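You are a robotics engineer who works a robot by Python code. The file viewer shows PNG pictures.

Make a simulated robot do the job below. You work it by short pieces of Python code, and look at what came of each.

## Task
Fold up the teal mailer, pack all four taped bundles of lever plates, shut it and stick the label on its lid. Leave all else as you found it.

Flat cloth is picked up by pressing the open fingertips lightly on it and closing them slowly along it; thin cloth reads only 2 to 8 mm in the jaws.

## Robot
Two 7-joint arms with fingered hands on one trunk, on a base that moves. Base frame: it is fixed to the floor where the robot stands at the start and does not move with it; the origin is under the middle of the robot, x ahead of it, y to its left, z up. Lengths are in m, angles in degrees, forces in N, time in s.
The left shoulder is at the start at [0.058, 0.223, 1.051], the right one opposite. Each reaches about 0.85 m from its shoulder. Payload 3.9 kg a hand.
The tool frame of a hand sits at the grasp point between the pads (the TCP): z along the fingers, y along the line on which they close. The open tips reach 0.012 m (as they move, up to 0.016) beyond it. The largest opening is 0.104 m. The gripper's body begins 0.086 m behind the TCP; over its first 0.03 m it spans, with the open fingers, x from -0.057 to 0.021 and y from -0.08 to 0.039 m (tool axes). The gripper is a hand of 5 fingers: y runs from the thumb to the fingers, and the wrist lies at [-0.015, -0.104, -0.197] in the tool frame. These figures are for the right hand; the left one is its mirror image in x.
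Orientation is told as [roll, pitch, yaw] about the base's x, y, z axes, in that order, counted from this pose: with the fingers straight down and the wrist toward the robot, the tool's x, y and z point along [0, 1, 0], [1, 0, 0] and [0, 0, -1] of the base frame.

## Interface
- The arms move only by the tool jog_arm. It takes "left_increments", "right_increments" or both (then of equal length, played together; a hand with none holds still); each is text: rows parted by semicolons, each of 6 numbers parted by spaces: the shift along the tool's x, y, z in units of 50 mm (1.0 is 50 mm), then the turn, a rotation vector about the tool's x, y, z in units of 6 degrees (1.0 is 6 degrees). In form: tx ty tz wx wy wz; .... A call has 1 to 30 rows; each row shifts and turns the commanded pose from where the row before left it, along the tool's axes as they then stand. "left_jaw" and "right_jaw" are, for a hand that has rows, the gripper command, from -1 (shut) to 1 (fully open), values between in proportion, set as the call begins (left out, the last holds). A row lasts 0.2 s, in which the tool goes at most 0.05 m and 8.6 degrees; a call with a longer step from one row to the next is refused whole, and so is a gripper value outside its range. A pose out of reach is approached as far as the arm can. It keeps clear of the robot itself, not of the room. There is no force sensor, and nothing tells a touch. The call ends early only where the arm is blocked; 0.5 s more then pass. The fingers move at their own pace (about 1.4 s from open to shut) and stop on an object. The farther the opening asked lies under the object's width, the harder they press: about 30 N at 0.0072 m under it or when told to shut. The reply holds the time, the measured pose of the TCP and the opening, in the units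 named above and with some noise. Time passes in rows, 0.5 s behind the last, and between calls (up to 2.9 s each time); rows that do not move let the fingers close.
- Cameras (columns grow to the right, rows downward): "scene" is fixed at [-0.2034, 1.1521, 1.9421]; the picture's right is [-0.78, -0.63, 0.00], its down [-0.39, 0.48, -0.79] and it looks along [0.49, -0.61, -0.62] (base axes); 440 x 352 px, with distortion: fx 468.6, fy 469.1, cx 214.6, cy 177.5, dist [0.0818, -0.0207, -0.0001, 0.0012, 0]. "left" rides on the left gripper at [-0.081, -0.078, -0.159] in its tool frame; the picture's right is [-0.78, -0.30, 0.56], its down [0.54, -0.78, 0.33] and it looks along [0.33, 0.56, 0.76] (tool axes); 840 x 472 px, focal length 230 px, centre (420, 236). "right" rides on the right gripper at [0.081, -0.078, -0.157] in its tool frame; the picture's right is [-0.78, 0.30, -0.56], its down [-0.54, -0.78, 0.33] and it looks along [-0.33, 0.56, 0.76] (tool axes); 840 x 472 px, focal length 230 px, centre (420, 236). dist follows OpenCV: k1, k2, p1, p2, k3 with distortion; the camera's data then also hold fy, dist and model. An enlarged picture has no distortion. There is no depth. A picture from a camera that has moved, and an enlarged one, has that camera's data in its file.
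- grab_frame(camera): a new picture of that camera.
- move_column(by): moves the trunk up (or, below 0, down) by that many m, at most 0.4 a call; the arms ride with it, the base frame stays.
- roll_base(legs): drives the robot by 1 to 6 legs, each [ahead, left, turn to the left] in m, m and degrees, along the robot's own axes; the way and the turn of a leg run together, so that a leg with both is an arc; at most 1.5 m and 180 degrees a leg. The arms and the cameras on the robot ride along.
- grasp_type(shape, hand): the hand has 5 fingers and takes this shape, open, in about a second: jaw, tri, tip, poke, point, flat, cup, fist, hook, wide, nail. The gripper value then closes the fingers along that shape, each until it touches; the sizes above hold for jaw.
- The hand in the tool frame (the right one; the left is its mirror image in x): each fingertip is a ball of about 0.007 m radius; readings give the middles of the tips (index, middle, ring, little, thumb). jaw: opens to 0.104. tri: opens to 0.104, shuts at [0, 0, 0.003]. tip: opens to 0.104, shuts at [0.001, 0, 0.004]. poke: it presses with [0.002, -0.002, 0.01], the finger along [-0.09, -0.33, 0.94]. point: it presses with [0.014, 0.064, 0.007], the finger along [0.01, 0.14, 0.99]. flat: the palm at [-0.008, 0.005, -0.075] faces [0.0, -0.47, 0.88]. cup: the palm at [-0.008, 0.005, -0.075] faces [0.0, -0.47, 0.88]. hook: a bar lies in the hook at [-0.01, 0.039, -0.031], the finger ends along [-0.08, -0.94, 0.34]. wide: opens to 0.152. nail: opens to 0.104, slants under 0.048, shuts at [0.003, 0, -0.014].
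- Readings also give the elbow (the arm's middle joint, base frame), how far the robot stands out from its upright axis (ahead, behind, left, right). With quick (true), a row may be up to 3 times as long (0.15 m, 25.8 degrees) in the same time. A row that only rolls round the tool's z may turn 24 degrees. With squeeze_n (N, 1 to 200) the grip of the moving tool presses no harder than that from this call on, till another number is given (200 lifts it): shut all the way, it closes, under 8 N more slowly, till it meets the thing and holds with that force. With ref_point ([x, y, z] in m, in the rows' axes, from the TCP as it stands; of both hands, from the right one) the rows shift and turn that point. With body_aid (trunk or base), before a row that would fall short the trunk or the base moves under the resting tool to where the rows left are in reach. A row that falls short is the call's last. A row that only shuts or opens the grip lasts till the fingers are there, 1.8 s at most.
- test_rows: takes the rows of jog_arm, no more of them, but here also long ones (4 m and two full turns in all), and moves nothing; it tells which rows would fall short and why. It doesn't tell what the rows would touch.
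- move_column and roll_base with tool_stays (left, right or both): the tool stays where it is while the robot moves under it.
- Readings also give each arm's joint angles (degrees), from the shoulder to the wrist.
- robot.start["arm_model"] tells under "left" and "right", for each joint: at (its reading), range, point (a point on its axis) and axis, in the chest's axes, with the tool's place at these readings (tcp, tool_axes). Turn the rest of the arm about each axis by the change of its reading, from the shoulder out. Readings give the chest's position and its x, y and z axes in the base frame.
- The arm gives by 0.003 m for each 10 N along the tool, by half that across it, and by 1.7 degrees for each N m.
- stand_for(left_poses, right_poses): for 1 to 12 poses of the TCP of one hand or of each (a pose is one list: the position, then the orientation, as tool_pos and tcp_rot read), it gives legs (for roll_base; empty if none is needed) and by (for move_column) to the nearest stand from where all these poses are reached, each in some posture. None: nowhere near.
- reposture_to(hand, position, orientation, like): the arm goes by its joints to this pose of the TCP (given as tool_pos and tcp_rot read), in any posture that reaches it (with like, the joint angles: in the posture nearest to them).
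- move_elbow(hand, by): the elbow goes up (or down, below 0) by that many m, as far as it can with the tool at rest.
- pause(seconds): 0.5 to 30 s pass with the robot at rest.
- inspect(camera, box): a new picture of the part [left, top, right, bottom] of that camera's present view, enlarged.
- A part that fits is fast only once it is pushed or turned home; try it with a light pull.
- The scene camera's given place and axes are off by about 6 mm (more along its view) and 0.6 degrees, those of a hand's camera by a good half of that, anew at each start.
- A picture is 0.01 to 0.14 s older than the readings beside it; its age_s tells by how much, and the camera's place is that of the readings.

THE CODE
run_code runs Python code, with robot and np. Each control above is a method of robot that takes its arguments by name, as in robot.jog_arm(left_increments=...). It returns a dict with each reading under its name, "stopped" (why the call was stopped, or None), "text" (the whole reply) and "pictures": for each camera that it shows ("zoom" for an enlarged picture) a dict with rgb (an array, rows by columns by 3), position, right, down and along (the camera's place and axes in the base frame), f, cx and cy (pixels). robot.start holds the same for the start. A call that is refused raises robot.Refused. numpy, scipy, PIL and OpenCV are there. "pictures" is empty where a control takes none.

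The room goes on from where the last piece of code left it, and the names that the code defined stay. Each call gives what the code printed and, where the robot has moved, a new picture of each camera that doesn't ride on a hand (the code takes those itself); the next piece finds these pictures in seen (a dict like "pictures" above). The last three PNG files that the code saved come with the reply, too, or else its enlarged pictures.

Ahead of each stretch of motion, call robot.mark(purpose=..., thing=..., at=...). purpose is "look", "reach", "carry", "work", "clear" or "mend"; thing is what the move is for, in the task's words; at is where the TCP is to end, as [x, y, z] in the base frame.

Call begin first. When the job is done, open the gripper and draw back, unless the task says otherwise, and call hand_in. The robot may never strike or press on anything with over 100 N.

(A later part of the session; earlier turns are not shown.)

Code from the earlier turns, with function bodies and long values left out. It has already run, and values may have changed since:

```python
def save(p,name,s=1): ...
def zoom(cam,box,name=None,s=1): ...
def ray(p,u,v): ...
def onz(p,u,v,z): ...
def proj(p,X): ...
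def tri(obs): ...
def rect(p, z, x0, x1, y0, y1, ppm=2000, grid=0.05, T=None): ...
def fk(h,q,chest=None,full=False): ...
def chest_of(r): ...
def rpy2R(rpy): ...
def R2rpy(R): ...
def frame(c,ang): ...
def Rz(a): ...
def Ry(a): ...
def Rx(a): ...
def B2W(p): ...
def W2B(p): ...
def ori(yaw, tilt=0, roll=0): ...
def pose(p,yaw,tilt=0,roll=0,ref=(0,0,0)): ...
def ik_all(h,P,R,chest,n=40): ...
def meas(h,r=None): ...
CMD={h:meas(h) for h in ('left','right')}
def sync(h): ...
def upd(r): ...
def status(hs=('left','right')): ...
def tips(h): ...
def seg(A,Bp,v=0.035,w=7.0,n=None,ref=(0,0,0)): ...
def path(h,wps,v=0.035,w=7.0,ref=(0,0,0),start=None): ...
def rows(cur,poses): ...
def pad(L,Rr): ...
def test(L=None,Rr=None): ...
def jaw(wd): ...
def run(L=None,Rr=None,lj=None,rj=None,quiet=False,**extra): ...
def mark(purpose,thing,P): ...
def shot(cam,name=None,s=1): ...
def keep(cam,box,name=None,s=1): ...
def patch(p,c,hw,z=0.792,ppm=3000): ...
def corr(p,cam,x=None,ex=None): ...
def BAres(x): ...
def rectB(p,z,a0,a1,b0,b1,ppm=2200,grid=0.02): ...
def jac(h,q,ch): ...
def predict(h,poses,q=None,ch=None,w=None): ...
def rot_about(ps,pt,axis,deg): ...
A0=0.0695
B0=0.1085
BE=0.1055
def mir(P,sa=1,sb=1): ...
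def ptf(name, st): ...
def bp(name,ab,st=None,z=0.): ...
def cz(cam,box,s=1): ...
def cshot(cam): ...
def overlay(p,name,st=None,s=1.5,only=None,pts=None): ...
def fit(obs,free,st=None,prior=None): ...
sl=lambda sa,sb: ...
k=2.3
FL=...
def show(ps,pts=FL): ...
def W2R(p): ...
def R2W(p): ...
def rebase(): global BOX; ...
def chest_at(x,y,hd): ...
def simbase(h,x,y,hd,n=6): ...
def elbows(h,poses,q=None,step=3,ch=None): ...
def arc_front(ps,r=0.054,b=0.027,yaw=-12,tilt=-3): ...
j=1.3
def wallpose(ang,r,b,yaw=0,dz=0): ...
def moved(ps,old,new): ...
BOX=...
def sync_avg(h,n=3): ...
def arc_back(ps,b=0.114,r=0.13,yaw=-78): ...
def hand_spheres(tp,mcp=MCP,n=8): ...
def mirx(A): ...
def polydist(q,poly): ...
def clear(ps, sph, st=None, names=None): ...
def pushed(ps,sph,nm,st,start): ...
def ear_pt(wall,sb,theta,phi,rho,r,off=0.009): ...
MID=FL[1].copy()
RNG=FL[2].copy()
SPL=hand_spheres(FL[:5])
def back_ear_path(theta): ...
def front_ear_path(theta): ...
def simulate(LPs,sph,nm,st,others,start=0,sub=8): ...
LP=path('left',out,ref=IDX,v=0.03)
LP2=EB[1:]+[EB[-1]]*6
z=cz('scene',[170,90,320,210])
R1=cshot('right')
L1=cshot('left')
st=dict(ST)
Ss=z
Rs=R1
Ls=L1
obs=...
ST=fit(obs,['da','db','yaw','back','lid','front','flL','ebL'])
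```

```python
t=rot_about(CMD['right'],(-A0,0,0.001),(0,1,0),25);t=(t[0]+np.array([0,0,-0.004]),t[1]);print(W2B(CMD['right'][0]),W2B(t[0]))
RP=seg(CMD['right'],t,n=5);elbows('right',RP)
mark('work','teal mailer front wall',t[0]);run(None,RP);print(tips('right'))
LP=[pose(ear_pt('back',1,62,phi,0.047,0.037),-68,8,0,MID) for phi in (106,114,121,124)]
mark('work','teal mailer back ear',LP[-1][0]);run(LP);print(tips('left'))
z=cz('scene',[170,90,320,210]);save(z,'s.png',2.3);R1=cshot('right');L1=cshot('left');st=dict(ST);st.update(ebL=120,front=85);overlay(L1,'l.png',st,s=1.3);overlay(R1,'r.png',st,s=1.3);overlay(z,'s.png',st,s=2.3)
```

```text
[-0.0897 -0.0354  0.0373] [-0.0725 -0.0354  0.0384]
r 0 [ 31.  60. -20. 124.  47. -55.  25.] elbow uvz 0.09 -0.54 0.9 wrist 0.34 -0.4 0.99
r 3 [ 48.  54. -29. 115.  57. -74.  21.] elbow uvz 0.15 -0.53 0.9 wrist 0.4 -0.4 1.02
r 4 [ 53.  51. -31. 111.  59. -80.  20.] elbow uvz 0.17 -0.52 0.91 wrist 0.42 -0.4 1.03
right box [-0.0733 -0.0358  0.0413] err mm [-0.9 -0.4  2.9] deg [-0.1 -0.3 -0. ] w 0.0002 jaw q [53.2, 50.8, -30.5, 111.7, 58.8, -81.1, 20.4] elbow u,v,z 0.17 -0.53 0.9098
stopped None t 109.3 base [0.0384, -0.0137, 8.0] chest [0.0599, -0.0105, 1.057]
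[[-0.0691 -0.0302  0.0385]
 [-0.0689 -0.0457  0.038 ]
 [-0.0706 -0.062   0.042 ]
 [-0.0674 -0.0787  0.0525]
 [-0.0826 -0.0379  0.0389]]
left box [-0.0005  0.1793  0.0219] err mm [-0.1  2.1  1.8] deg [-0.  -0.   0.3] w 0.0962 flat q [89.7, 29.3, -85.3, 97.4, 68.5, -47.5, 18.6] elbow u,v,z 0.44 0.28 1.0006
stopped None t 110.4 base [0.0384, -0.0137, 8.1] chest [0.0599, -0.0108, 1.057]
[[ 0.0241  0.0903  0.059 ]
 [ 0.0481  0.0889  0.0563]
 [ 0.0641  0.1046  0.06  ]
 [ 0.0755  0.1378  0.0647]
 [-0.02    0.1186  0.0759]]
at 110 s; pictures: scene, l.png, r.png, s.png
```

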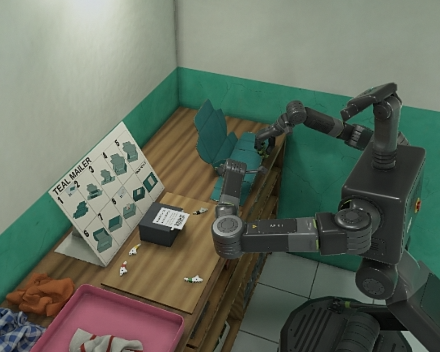

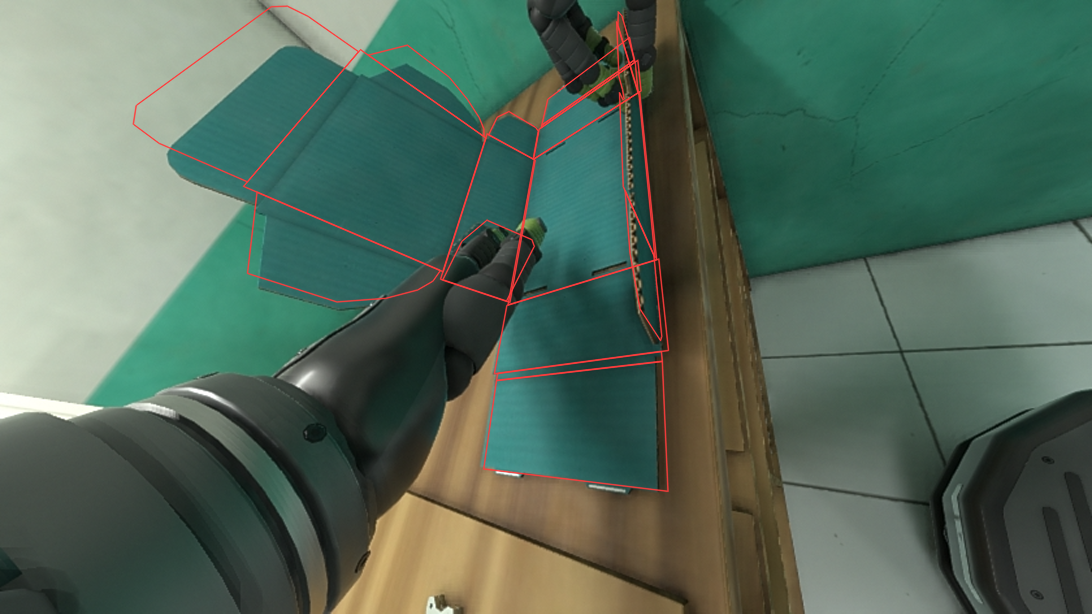

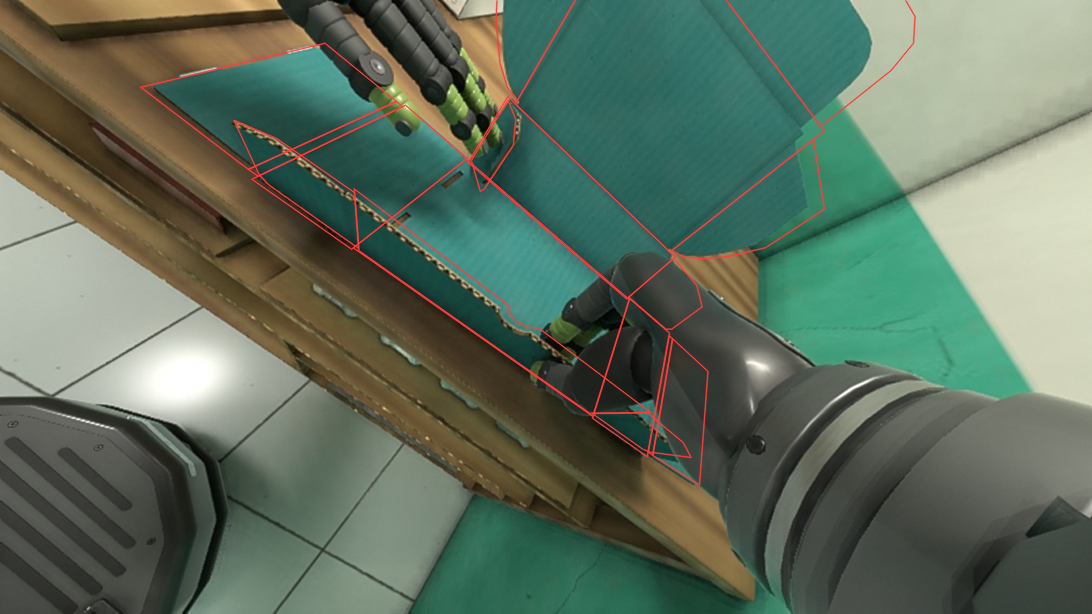

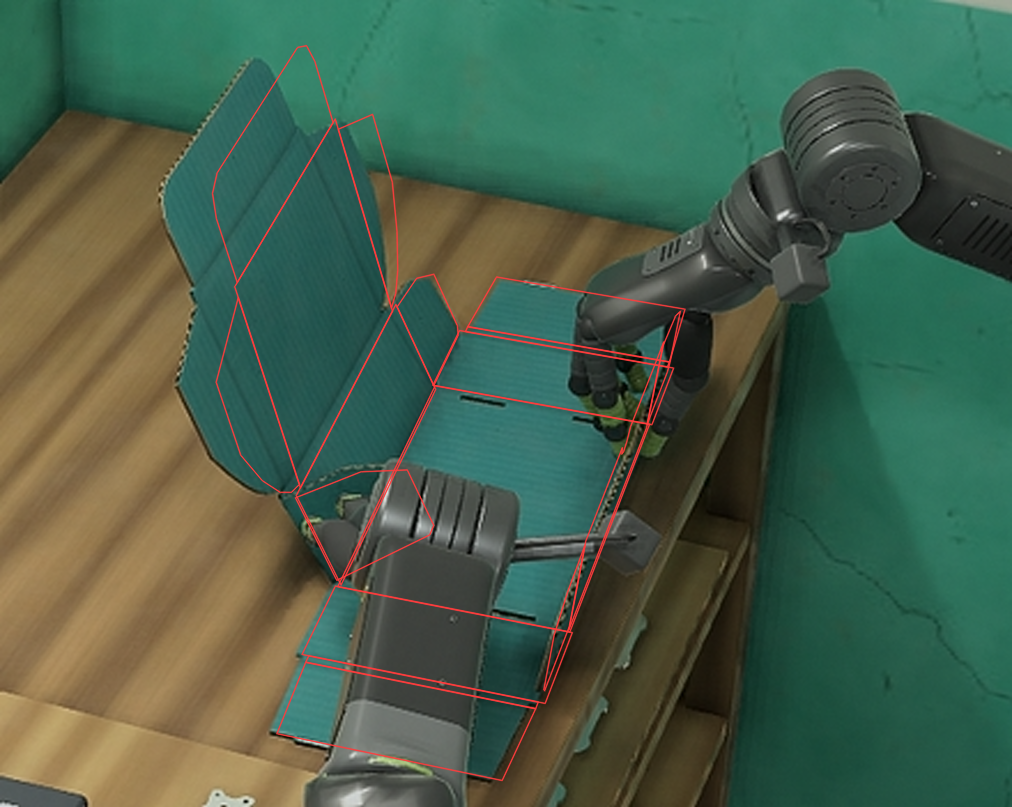

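```python
r=robot.pause(seconds=15);upd(r)
ST.update(da=0.001,db=0.0,yaw=-0.6,front=81,back=62,ebL=75);rebase()
EF=front_ear_path(81)
f0=ear_pt('front',1,81,-16,0.047,0.037)
out=[pose(ear_pt('back',1,62,95,0.05,0.04),-70,8,0,MID)+(0.015,),pose((0.025,0.16,0.062),-70,8,0,MID)+(0.025,),pose((-0.04,0.20,0.05),-68,8,0,MID),pose(f0+np.array([-0.012,0.04,0.005]),-66,8,0,RNG),EF[0]+(0.022,)]
LP=path('left',out,ref=MID,v=0.035)
for q in LP:
    c=clear(q,SPL,ST,['efL','ebL']);print({k_:(round(v[0]*1000),v[1]) for k_,v in c.items()},end=' ')
print();simulate(EF,SPL,'efL',ST,['front','outL','base','ebL'])
elbows('left',LP+EF[1:]);test(LP+EF[1:])
```

```text
box in room [-0.0494  0.0016  0.    ] 3.4
{'efL': (49, 4), 'ebL': (-8, 1)} {'efL': (50, 4), 'ebL': (-9, 1)} {'efL': (45, 4), 'ebL': (-3, 1)} {'efL': (44, 4), 'ebL': (12, 1)} {'efL': (44, 4), 'ebL': (29, 1)} {'efL': (39, 4), 'ebL': (47, 1)} {'efL': (31, 0), 'ebL': (67, 1)} {'efL': (25, 0), 'ebL': (89, 1)} {'efL': (13, 1), 'ebL': (101, 1)} {'efL': (14, 1), 'ebL': (115, 2)} {'efL': (28, 2), 'ebL': (134, 2)} {'efL': (18, 2), 'ebL': (120, 2)} {'efL': (6, 3), 'ebL': (108, 2)} 
efL 0 finger 3 side -1.0 gap 5.6 at [-0.109  0.181] | zmin 0.023 {}
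efL 5 finger 2 side -1.0 gap 0.3 at [-0.106  0.152] | zmin 0.025 {}
efL 26 finger 2 side -1.0 gap 0.2 at [-0.106  0.154] | zmin 0.028 {}
efL 47 finger 2 side -1.0 gap 0.6 at [-0.107  0.161] | zmin 0.032 {}
efL 65 finger 1 side -1.0 gap -0.2 at [-0.106  0.146] | zmin 0.035 {}
efL 85 finger 1 side -1.0 gap 0.3 at [-0.106  0.152] | zmin 0.037 {}
efL 100 finger 1 side -1.0 gap 0.2 at [-0.106  0.152] | zmin 0.038 {'ebL': (7, 3)}
efL 112 finger 1 side -1.0 gap 0.2 at [-0.106  0.152] | zmin 0.037 {'ebL': (-2, 3)}
efL 119 finger 1 side -1.0 gap 0.2 at [-0.106  0.152] | zmin 0.037 {'ebL': (0, 3)}
l 0 [ 90.  31. -85.  97.  71. -47.  14.] elbow uvz 0.44 0.29 1.0 wrist 0.53 -0.0 1.0
l 3 [ 89.  39. -85. 104.  74. -46.  11.] elbow uvz 0.42 0.33 1.01 wrist 0.52 0.04 1.01
l 6 [ 87.  48. -85. 119.  66. -47.  21.] elbow uvz 0.39 0.38 1.0 wrist 0.46 0.08 1.0
l 9 [ 82.  47. -86. 134.  48. -55.  41.] elbow uvz 0.39 0.37 0.98 wrist 0.38 0.07 0.99
l 12 [ 80.  36. -87. 131.  41. -61.  49.] elbow uvz 0.42 0.32 0.96 wrist 0.36 0.02 0.98
l 15 [ 88.  41. -89. 117.  67. -44.  17.] elbow uvz 0.41 0.34 1.0 wrist 0.46 0.04 0.99
l 18 [ 90.  32. -87.  92. 104. -47. -32.] elbow uvz 0.43 0.3 1.01 wrist 0.56 0.02 0.99
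l 20 [ 89.  28. -86.  85. 108. -51. -40.] elbow uvz 0.44 0.27 1.0 wrist 0.58 0.0 0.99
TEST: every row is in reach
at 126 s; pictures: scene
```

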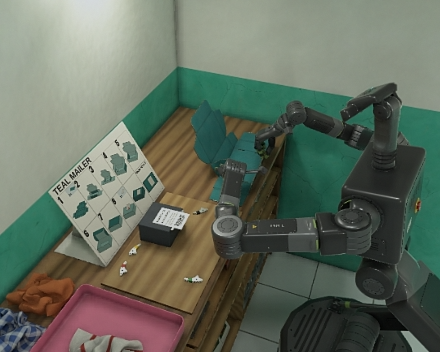

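```python
mark('reach','teal mailer front ear',LP[-1][0]);run(LP,quiet=True)
La=cshot('left');Ra=cshot('right');overlay(Ra,'a.png',s=1.3)
LP2=EF[1:]+[pose(ear_pt('front',1,81,122,0.047,0.037),-100,8,0,MID)]
mark('work','teal mailer front ear',LP2[-1][0]);run(LP2)
st=dict(ST);st.update(efL=120);R1=cshot('right');overlay(R1,'r.png',st,s=1.3);z=cz('scene',[170,90,320,210]);overlay(z,'s.png',st,s=2.3)
```

```text
left box [-0.026   0.1932  0.0135] err mm [-1.6  2.5  3.2] deg [-0.1 -0.1  0.2] w 0.0 flat q [87.6, 28.8, -82.3, 86.9, 105.3, -53.0, -38.2] elbow u,v,z 0.44 0.28 0.992
stopped None t 130.9 base [0.0384, -0.0137, 8.0] chest [0.0604, -0.0105, 1.0568]
at 131 s; pictures: scene, a.png, r.png, s.png
```

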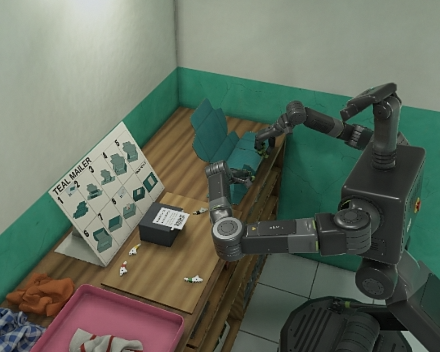

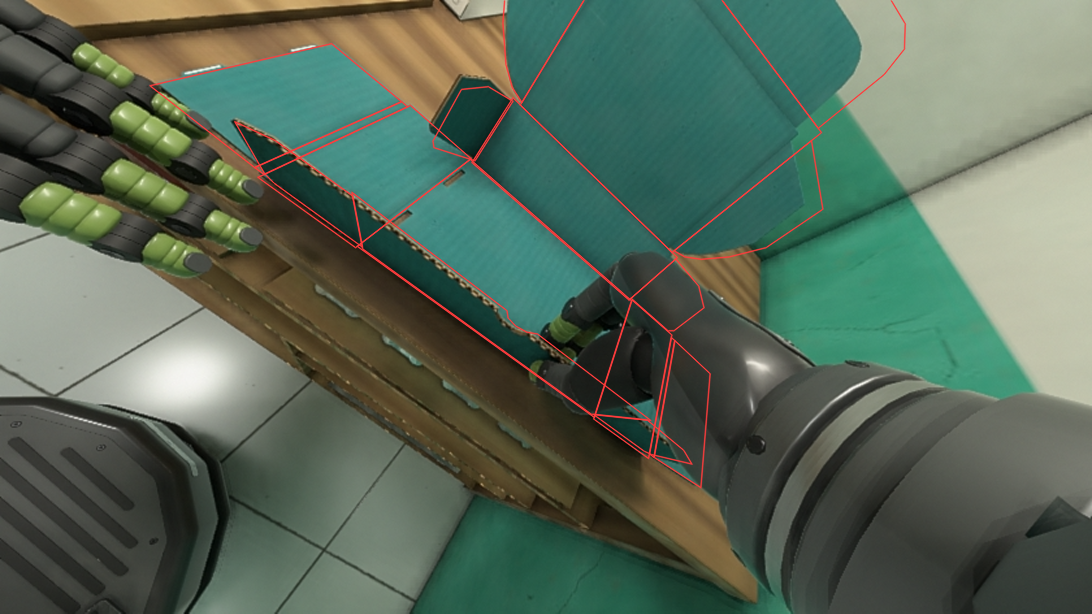

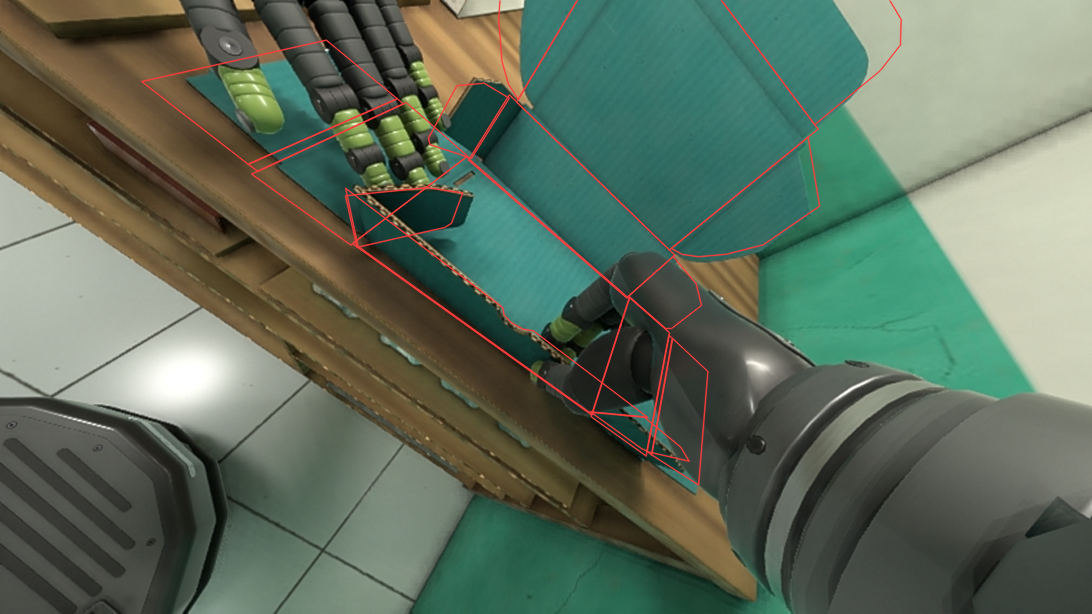

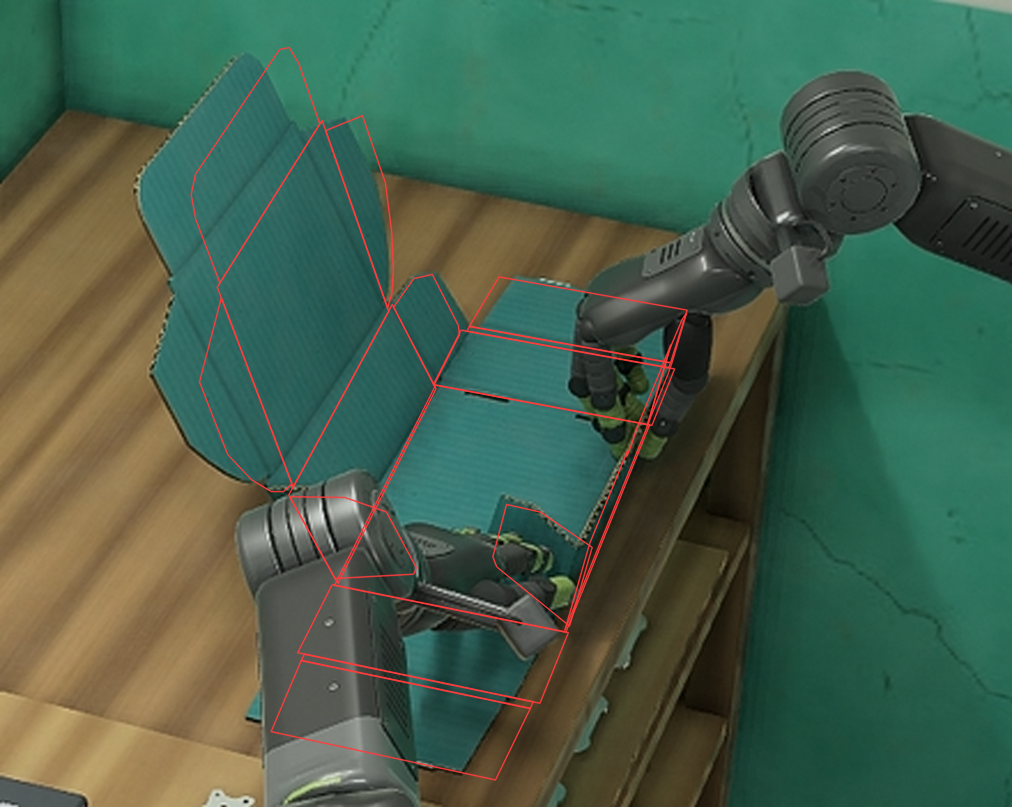

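```python
r=robot.pause(seconds=12);upd(r)
Ss=z;Rs=R1
obs=[(Ss,'base',sl(1,-1),(486/k,396/k)),(Ss,'inL',(0.064,0.2445),(247/k,718/k)),(Ss,'inL',(-0.064,0.2445),(463/k,771/k)),(Ss,'inR',(0.064,-0.2445),(514/k,276/k)),(Ss,'lid',(0.27,0.0975),(169/k,282/k)),(Ss,'lid',(0.27,-0.0975),(292/k,122/k)),(Ss,'lid',(0.137,0.0975),(270/k,488/k)),(Ss,'flR',(0.243,-0.1535),(346/k,117/k)),(Ss,'flL',(0.243,0.1535),(150/k,374/k)),(Ss,'efL',(-0.117,0.1705),(504/k,495/k)),(Ss,'front',(-0.1355,BE),(581/k,542/k)),(Ss,'ebR',(0.117,-0.1705),(438/k,275/k)),
(Rs,'inL',(-0.064,0.2445),(188/j,78/j)),(Rs,'efL',(-0.117,0.1705),(472/j,194/j)),(Rs,'flR',(0.243,-0.1535),(811/j,214/j)),(Rs,'lid',(0.137,0.0975),(533/j,107/j)),(Rs,'ebL',(0.117,0.1705),(471/j,79/j)),(Rs,'ebL',(0.077,0.1705),(442/j,126/j)),(Rs,'front',(-0.1355,BE),(357/j,189/j))]
ST.update(efL=120);ST=fit(obs,['da','db','yaw','back','lid','front','flL','ebL','efL'])
obs=[(Ra,'ebL',(0.117,0.1705),(459/j,74/j)),(Ra,'ebL',(0.077,0.1705),(430/j,124/j)),(Ra,'ebL',(0.129,0.146),(490/j,79/j)),(Ra,'flR',(0.243,-0.1535),(803/j,206/j)),(Ra,'lid',(0.27,-0.0975),(797/j,128/j)),(Ra,'lid',(0.137,0.0975),(521/j,104/j))]
s2=dict(ST);s2.update(da=0,db=0,yaw=0);fit(obs,['back','lid','ebL'],s2)
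rebase()
R1=cshot('right');overlay(R1,'r.png',s=1.3);z=cz('scene',[170,90,320,210]);overlay(z,'s.png',s=2.3)
```

```text
{'da': 0.0033, 'db': -0.0046, 'yaw': -3.1, 'back': 56.3, 'lid': 5.6, 'front': 77.3, 'flL': -1.8, 'ebL': 69.9, 'efL': 122.1} res mm [1.5 1.6 1.4 2.5 0.8 1.6 9.1 2.3 0.6 0.8 0.6 3.6 7.3 0.3 1.  1.2 2.5 0.4 2.9]
{'back': 55.6, 'lid': 5.2, 'ebL': 67.7} res mm [1.1 0.5 1.3 2.6 4.1 1.6]
box in room [-0.0458 -0.0027  0.    ] 0.3
at 143 s; pictures: scene, r.png, s.png
```

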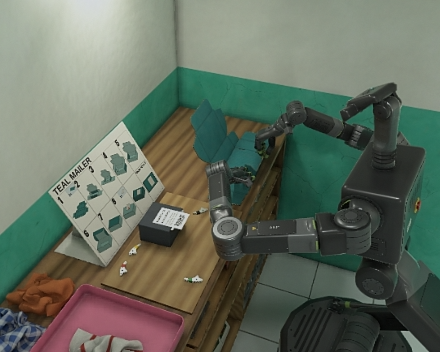

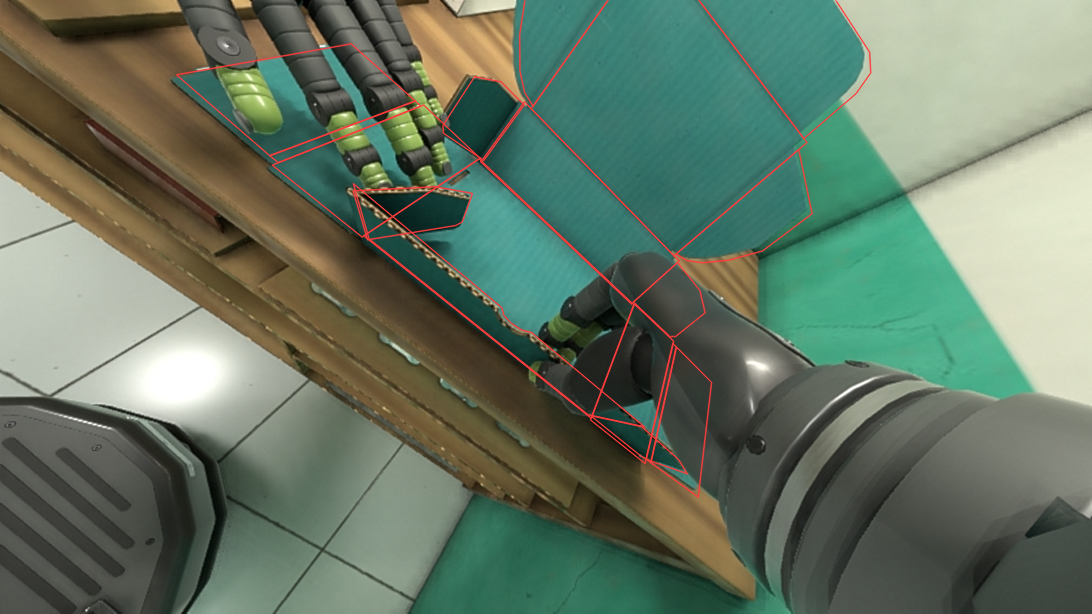

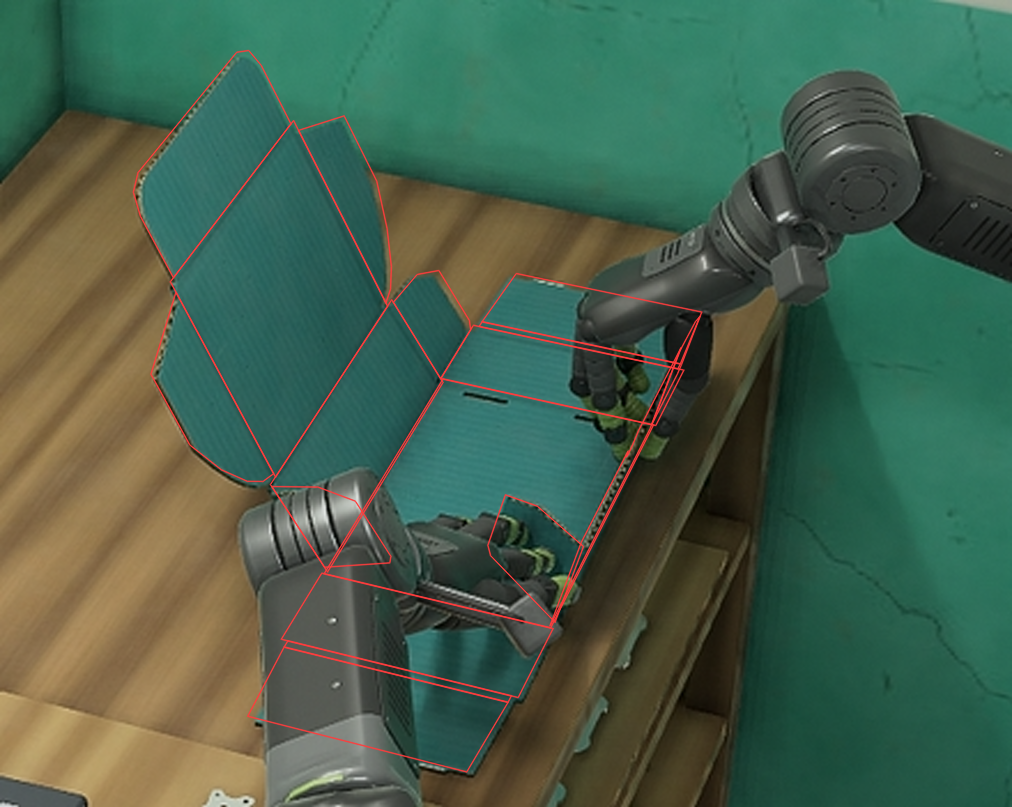

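```python
ST.update(efL=68,ebL=68);G0=CMD['right'];print(W2B(G0[0]),W2B(meas('right')[0]))
out=[pose((-0.035,0.14,0.052),-95,8,0,MID)+(0.025,),pose((-0.035,0.272,0.065),-86,12,0,MID),pose((-0.036,0.266,0.022),-85,14,0,MID)+(0.015,)]
LP=path('left',out,ref=MID)
tl=(G0[0]+Rz(BOX['ang'])@np.array([0.004,0,0.056]),G0[1])
RP=[G0]*5+seg(G0,tl,n=len(LP)-5)
print(len(LP));elbows('left',LP);elbows('right',RP);print(W2R(FL@out[-1][1].T+out[-1][0]).round(3))
if test(LP,RP):
    mark('reach','teal mailer side wall',LP[-1][0]);run(LP,RP);print(tips('left'))
z=cz('scene',[170,90,320,210]);save(z,'s.png',2.3);R1=cshot('right');L1=cshot('left');save(L1,'l.png',1.3);save(R1,'r.png',1.3)
```

```text
[-0.0746 -0.0356  0.0384] [-0.075  -0.036   0.0416]
10
l 0 [ 87.  32. -82.  88. 106. -54. -39.] elbow uvz 0.43 0.29 0.99 wrist 0.58 0.03 0.99
l 3 [ 85.  48. -80. 100. 108. -52. -40.] elbow uvz 0.39 0.38 1.0 wrist 0.56 0.12 1.0
l 6 [ 80.  60. -78. 105. 112. -48. -44.] elbow uvz 0.34 0.43 0.99 wrist 0.54 0.19 0.98
l 9 [ 76.  59. -79. 104. 111. -43. -47.] elbow uvz 0.34 0.43 0.98 wrist 0.53 0.19 0.94
r 0 [ 53.  51. -31. 111.  59. -81.  20.] elbow uvz 0.17 -0.52 0.91 wrist 0.42 -0.4 1.03
r 3 [ 53.  51. -31. 111.  59. -81.  20.] elbow uvz 0.17 -0.52 0.91 wrist 0.42 -0.4 1.03
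r 6 [ 56.  50. -30. 111.  60. -84.  20.] elbow uvz 0.18 -0.52 0.91 wrist 0.42 -0.4 1.06
r 9 [ 61.  49. -30. 110.  63. -88.  20.] elbow uvz 0.2 -0.52 0.93 wrist 0.42 -0.4 1.09
[[-0.106  0.272  0.024]
 [-0.083  0.263  0.022]
 [-0.064  0.274  0.025]
 [-0.043  0.302  0.027]
 [-0.141  0.313  0.037]
 [-0.055  0.362  0.05 ]
 [-0.195  0.466  0.113]
 [-0.102  0.509  0.143]]
TEST: every row is in reach
left box [-0.055   0.3646 -0.021 ] err mm [0.5 2.1 1.7] deg [ 0.4 -0.1 -0. ] w 0.0 flat q [76.8, 59.6, -79.7, 104.8, 111.4, -42.7, -47.5] elbow u,v,z 0.34 0.42 0.9886
right box [-0.0714 -0.0344  0.0931] err mm [-0.8  1.3 -1.3] deg [-0.1 -0.2 -0. ] w 0.0002 jaw q [61.1, 49.3, -29.9, 110.7, 62.4, -88.2, 21.1] elbow u,v,z 0.2 -0.52 0.926
stopped None t 146.2 base [0.0384, -0.0137, 8.1] chest [0.0609, -0.0109, 1.0558]
[[-0.0589  0.2781  0.0239]
 [-0.0367  0.2673  0.024 ]
 [-0.0148  0.2799  0.0251]
 [ 0.004   0.3055  0.0284]
 [-0.0923  0.318   0.0374]]
at 146 s; pictures: scene, s.png, l.png, r.png
```

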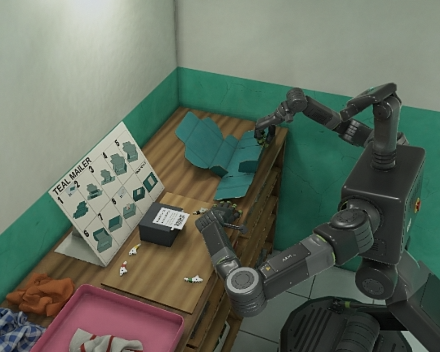

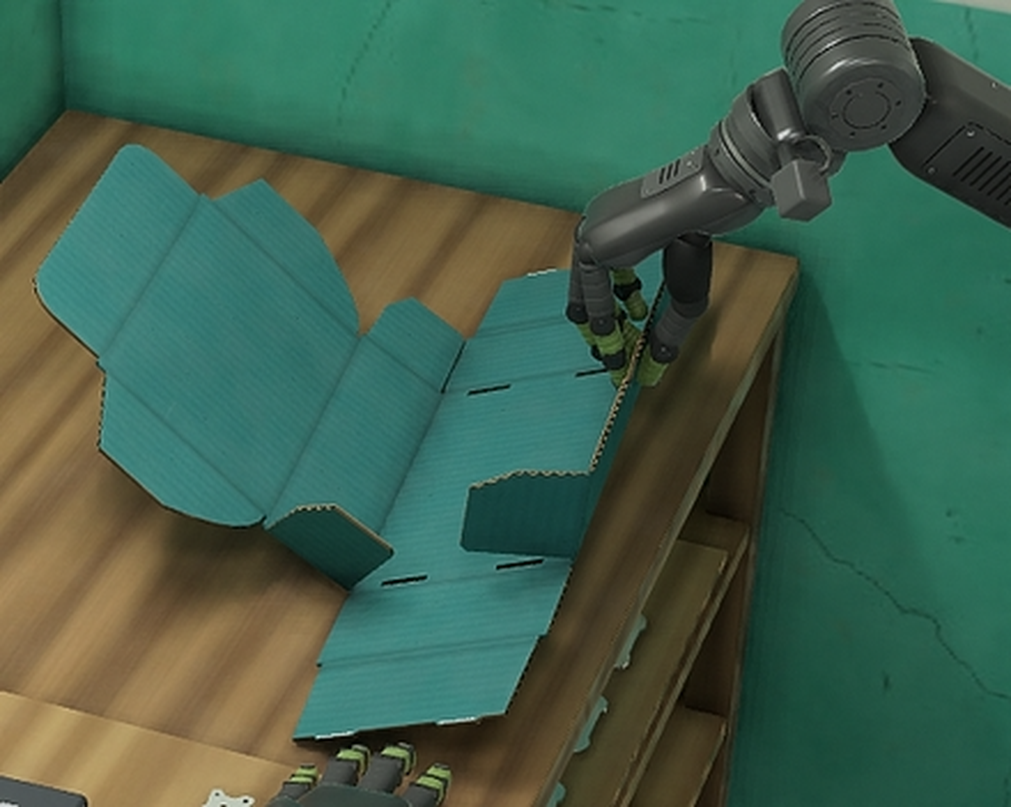

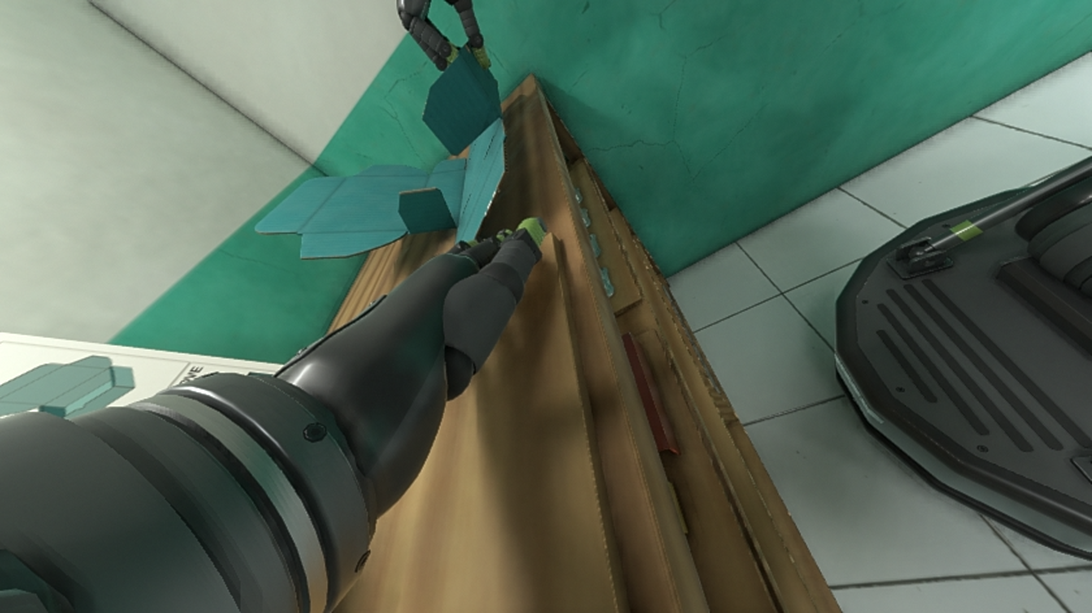

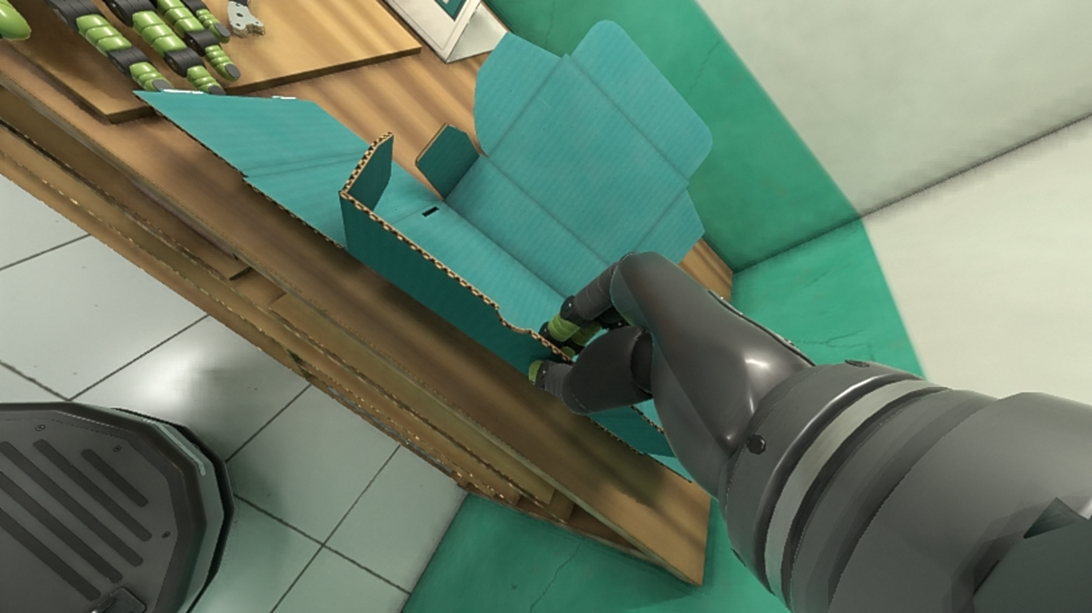

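```python
Ss=z;Rs=R1;Ls=L1
obs=[(Ss,'base',sl(1,-1),(489/k,390/k)),(Ss,'base',sl(1,1),(404/k,580/k)),(Ss,'base',sl(-1,1),(519/k,564/k)),(Ss,'inL',(0.064,0.2445),(292/k,738/k)),(Ss,'inL',(-0.064,0.2445),(506/k,713/k)),(Ss,'inR',(0.064,-0.2445),(502/k,281/k)),(Ss,'lid',(0.27,0.0975),(98/k,364/k)),(Ss,'lid',(0.27,-0.0975),(203/k,194/k)),(Ss,'lid',(0.137,0.0975),(264/k,520/k)),(Ss,'flR',(0.243,-0.1535),(260/k,179/k)),(Ss,'efL',(-0.117,0.1705),(470/k,486/k)),(Ss,'front',(-0.1355,BE),(590/k,472/k)),(Ss,'ebL',(0.117,0.1705),(335/k,506/k)),(Ss,'ebL',(0.077,0.1705),(392/k,551/k)),
(Rs,'inL',(-0.064,0.2445),(133/j,91/j)),(Rs,'inL',(0.064,0.2445),(312/j,100/j)),(Rs,'efL',(-0.117,0.1705),(390/j,134/j)),(Rs,'flR',(0.243,-0.1535),(704/j,232/j)),(Rs,'ebL',(0.117,0.1705),(445/j,124/j)),(Rs,'front',(-0.1355,BE),(341/j,193/j)),(Ls,'efL',(-0.077,0.1705),(451/j,154/j)),(Ls,'efL',(-0.117,0.1705),(423/j,118/j)),(Ls,'flL',(0.243,0.1535),(300/j,257/j))]
s1=dict(ST);s1.update(pitch=-20,dz=0.025);s1=fit(obs,['da','db','dz','yaw','pitch','roll','back','lid','front','ebL','efL','outL'],s1)
print(bp('inL',[(-0.064,0.2445),(-0.037,0.247),(-0.015,0.2445),(0.01,0.2445)],s1))
```

```text
{'da': -0.0073, 'db': 0.0068, 'dz': 0.0235, 'yaw': 4.3, 'pitch': -22.1, 'roll': 0.1, 'back': 56.4, 'lid': 6.8, 'front': 61.1, 'ebL': 69.0, 'efL': 71.6, 'outL': 0.3} res mm [1.3 0.8 0.6 1.  0.7 0.8 1.  0.4 2.8 0.7 1.2 1.3 1.  0.9 1.9 0.4 0.8 0.5 0.8 0.5 1.3 0.7 3.1]
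[[-0.0844  0.2462  0.0512]
 [-0.0596  0.2505  0.041 ]
 [-0.0391  0.2496  0.0327]
 [-0.016   0.2513  0.0233]]
at 146 s; pictures: none, as the robot has not moved
```

```python
ins=[pose((-0.052,0.252,0.016),-85,15,0,MID),pose((-0.054,0.229,0.0115),-85,15,0,MID)]
LP=path('left',ins,v=0.014,ref=MID)
mark('reach','teal mailer side wall',LP[-1][0]);run(LP,quiet=True)
G1=rot_about(G0,(-A0,0,0.001),(0,1,0),-8);G1=(G1[0]+np.array([0,0,0.0005]),G1[1])
RP=seg(CMD['right'],G1,n=6)
up=pose((-0.050,0.226,0.018),-85,15,0,MID);LP=seg(CMD['left'],up,n=6,ref=MID)
mark('work','teal mailer side wall',up[0]);run(LP,RP);print(tips('left'))
z=cz('scene',[170,90,320,210]);save(z,'s.png',2.3);R1=cshot('right');L1=cshot('left');save(L1,'l.png',1.3);save(R1,'r.png',1.3)
```

```text
left box [-0.0699  0.3235 -0.0276] err mm [-0.5  1.8  0.8] deg [-0.   0.2 -0.1] w 0.0962 flat q [76.5, 55.5, -81.2, 107.3, 105.0, -38.5, -39.8] elbow u,v,z 0.35 0.41 0.9756
right box [-0.0819 -0.035   0.04  ] err mm [-2.2  0.7  2.2] deg [ 0.  -0.5  0.2] w 0.0002 jaw q [44.8, 54.8, -26.6, 118.3, 54.6, -71.4, 21.8] elbow u,v,z 0.14 -0.54 0.8991
stopped None t 149.9 base [0.0384, -0.0137, 8.1] chest [0.0587, -0.0106, 1.0576]
[[-0.0739  0.236   0.0206]
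 [-0.051   0.2278  0.0179]
 [-0.0296  0.2399  0.0205]
 [-0.0105  0.2658  0.0226]
 [-0.1071  0.2784  0.0321]]
at 150 s; pictures: scene, s.png, l.png, r.png
```

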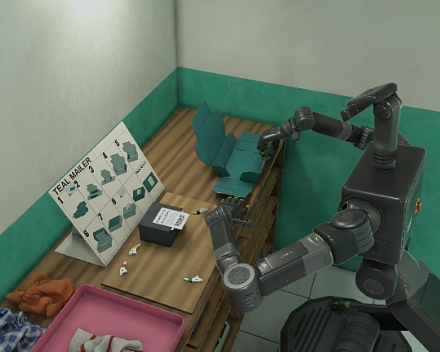

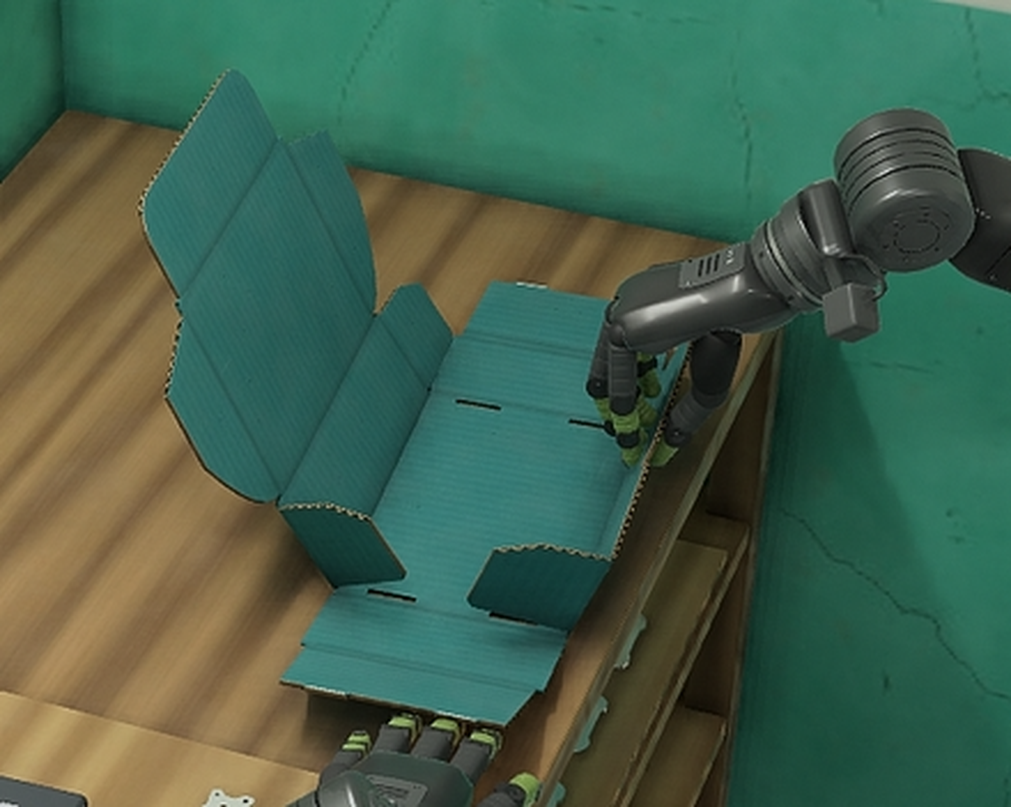

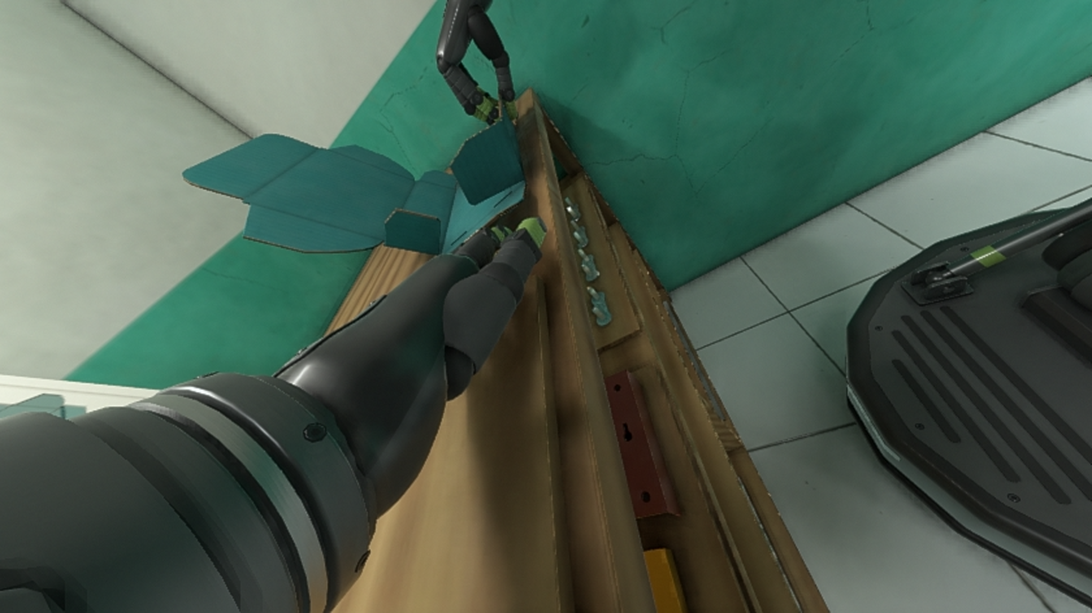

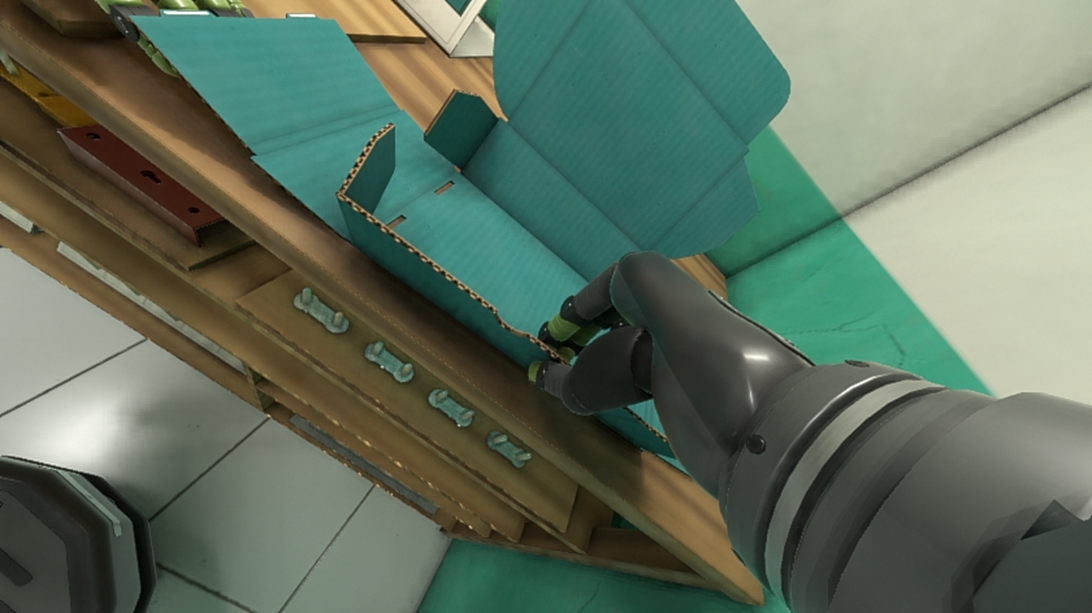

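```python
Ss=z;Rs=R1;Ls=L1
obs=[(Ss,'base',sl(1,-1),(478/k,404/k)),(Ss,'base',sl(1,1),(392/k,595/k)),(Ss,'inL',(0.064,0.2445),(280/k,682/k)),(Ss,'inL',(-0.064,0.2445),(505/k,724/k)),(Ss,'inR',(0.064,-0.2445),(492/k,282/k)),(Ss,'lid',(0.27,0.0975),(178/k,304/k)),(Ss,'lid',(0.27,-0.0975),(280/k,137/k)),(Ss,'lid',(0.137,0.0975),(277/k,497/k)),(Ss,'flR',(0.243,-0.1535),(326/k,130/k)),(Ss,'efL',(-0.117,0.1705),(494/k,549/k)),(Ss,'front',(-0.1355,BE),(612/k,556/k)),(Ss,'ebL',(0.117,0.1705),(369/k,516/k)),(Ss,'ebL',(0.077,0.1705),(404/k,575/k)),(Ss,'outL',(0.071,0.1745),(301/k,643/k)),(Ss,'outL',(-0.071,0.1745),(543/k,690/k)),
(Rs,'inL',(-0.064,0.2445),(130/j,15/j)),(Rs,'inL',(0.064,0.2445),(334/j,19/j)),(Rs,'efL',(-0.117,0.1705),(393/j,125/j)),(Rs,'flR',(0.243,-0.1535),(758/j,210/j)),(Rs,'ebL',(0.117,0.1705),(455/j,90/j)),(Rs,'front',(-0.1355,BE),(338/j,196/j)),(Rs,'outL',(-0.071,0.1745),(251/j,157/j)),(Rs,'base',sl(1,1),(444/j,187/j)),(Ls,'flL',(0.243,0.1535),(243/j,237/j))]
ST=fit(obs,['da','db','yaw','back','lid','front','ebL','efL','outL','inL']);rebase();print(tips('left'))
def side_pt(sb,al,r,a,off=0.009):
    t_=np.radians(al);return np.array([a,sb*(B0+r*np.cos(t_)+off*np.sin(t_)),0.001+r*np.sin(t_)-off*np.cos(t_)])
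p0=W2B(CMD['left'][0]+CMD['left'][1]@MID);print(p0)
LP=[pose(side_pt(1,al,r_,a_),yw,tl_,0,MID) for al,r_,a_,yw,tl_ in ((20,0.117,-0.035,-87,15),(28,0.115,-0.028,-88,14),(37,0.113,-0.02,-89,13),(46,0.113,-0.014,-90,12),(55,0.113,-0.01,-90,11),(63,0.113,-0.008,-90,10),(71,0.113,-0.008,-90,9),(78,0.113,-0.008,-90,8))]
elbows('left',LP)
if test(LP):
    mark('work','teal mailer side wall',LP[-1][0]);run(LP);status(['right'])
z=cz('scene',[170,90,320,210]);save(z,'s.png',2.3);R1=cshot('right');L1=cshot('left');save(L1,'l.png',1.3);save(R1,'r.png',1.3)
```

```text
{'da': -0.0041, 'db': 0.008, 'yaw': 3.9, 'back': 56.0, 'lid': 6.4, 'front': 69.8, 'ebL': 69.1, 'efL': 72.5, 'outL': 8.7, 'inL': 14.5} res mm [1.1 1.3 1.8 0.9 2.4 1.8 2.3 4.1 2.2 1.3 1.3 0.7 2.8 0.9 0.9 4.2 1.5 1.6 2.7 1.9 2.9 2.8 0.8 0.4]
box in room [-0.05    0.0052  0.    ] 4.2
[[-0.0541  0.2322  0.0206]
 [-0.0318  0.2225  0.0179]
 [-0.0097  0.2331  0.0205]
 [ 0.0112  0.2577  0.0226]
 [-0.0843  0.2768  0.0321]]
[-0.031   0.2206  0.018 ]
l 0 [ 78.  56. -82. 110. 101. -37. -33.] elbow uvz 0.35 0.41 0.98 wrist 0.51 0.15 0.95
l 3 [ 86.  49. -80. 103. 105. -47. -32.] elbow uvz 0.39 0.38 1.0 wrist 0.54 0.12 1.01
l 6 [ 92.  42. -81.  99. 103. -52. -25.] elbow uvz 0.41 0.34 1.02 wrist 0.55 0.08 1.05
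l 7 [ 94.  39. -81.  98. 102. -53. -23.] elbow uvz 0.42 0.33 1.03 wrist 0.55 0.06 1.06
TEST: every row is in reach
left box [-0.0189  0.2459  0.0784] err mm [0.1 3.1 3. ] deg [-0.1  0.2 -0.2] w 0.0962 flat q [95.0, 40.1, -82.1, 98.8, 103.2, -52.9, -22.5] elbow u,v,z 0.42 0.33 1.0299
stopped None t 152.2 base [0.0384, -0.0137, 8.1] chest [0.06, -0.0106, 1.0574]
right box [-0.0804 -0.0375  0.0396] err mm [-1.9  0.8  1.8] deg [ 0.1 -0.6  0.2] w 0.0002 jaw q [44.8, 54.8, -26.6, 118.4, 54.6, -71.4, 21.9] elbow u,v,z 0.14 -0.54 0.8991
stopped None t 152.2 base [0.0384, -0.0137, 8.1] chest [0.06, -0.0106, 1.0574]
at 152 s; pictures: scene, s.png, l.png, r.png
```

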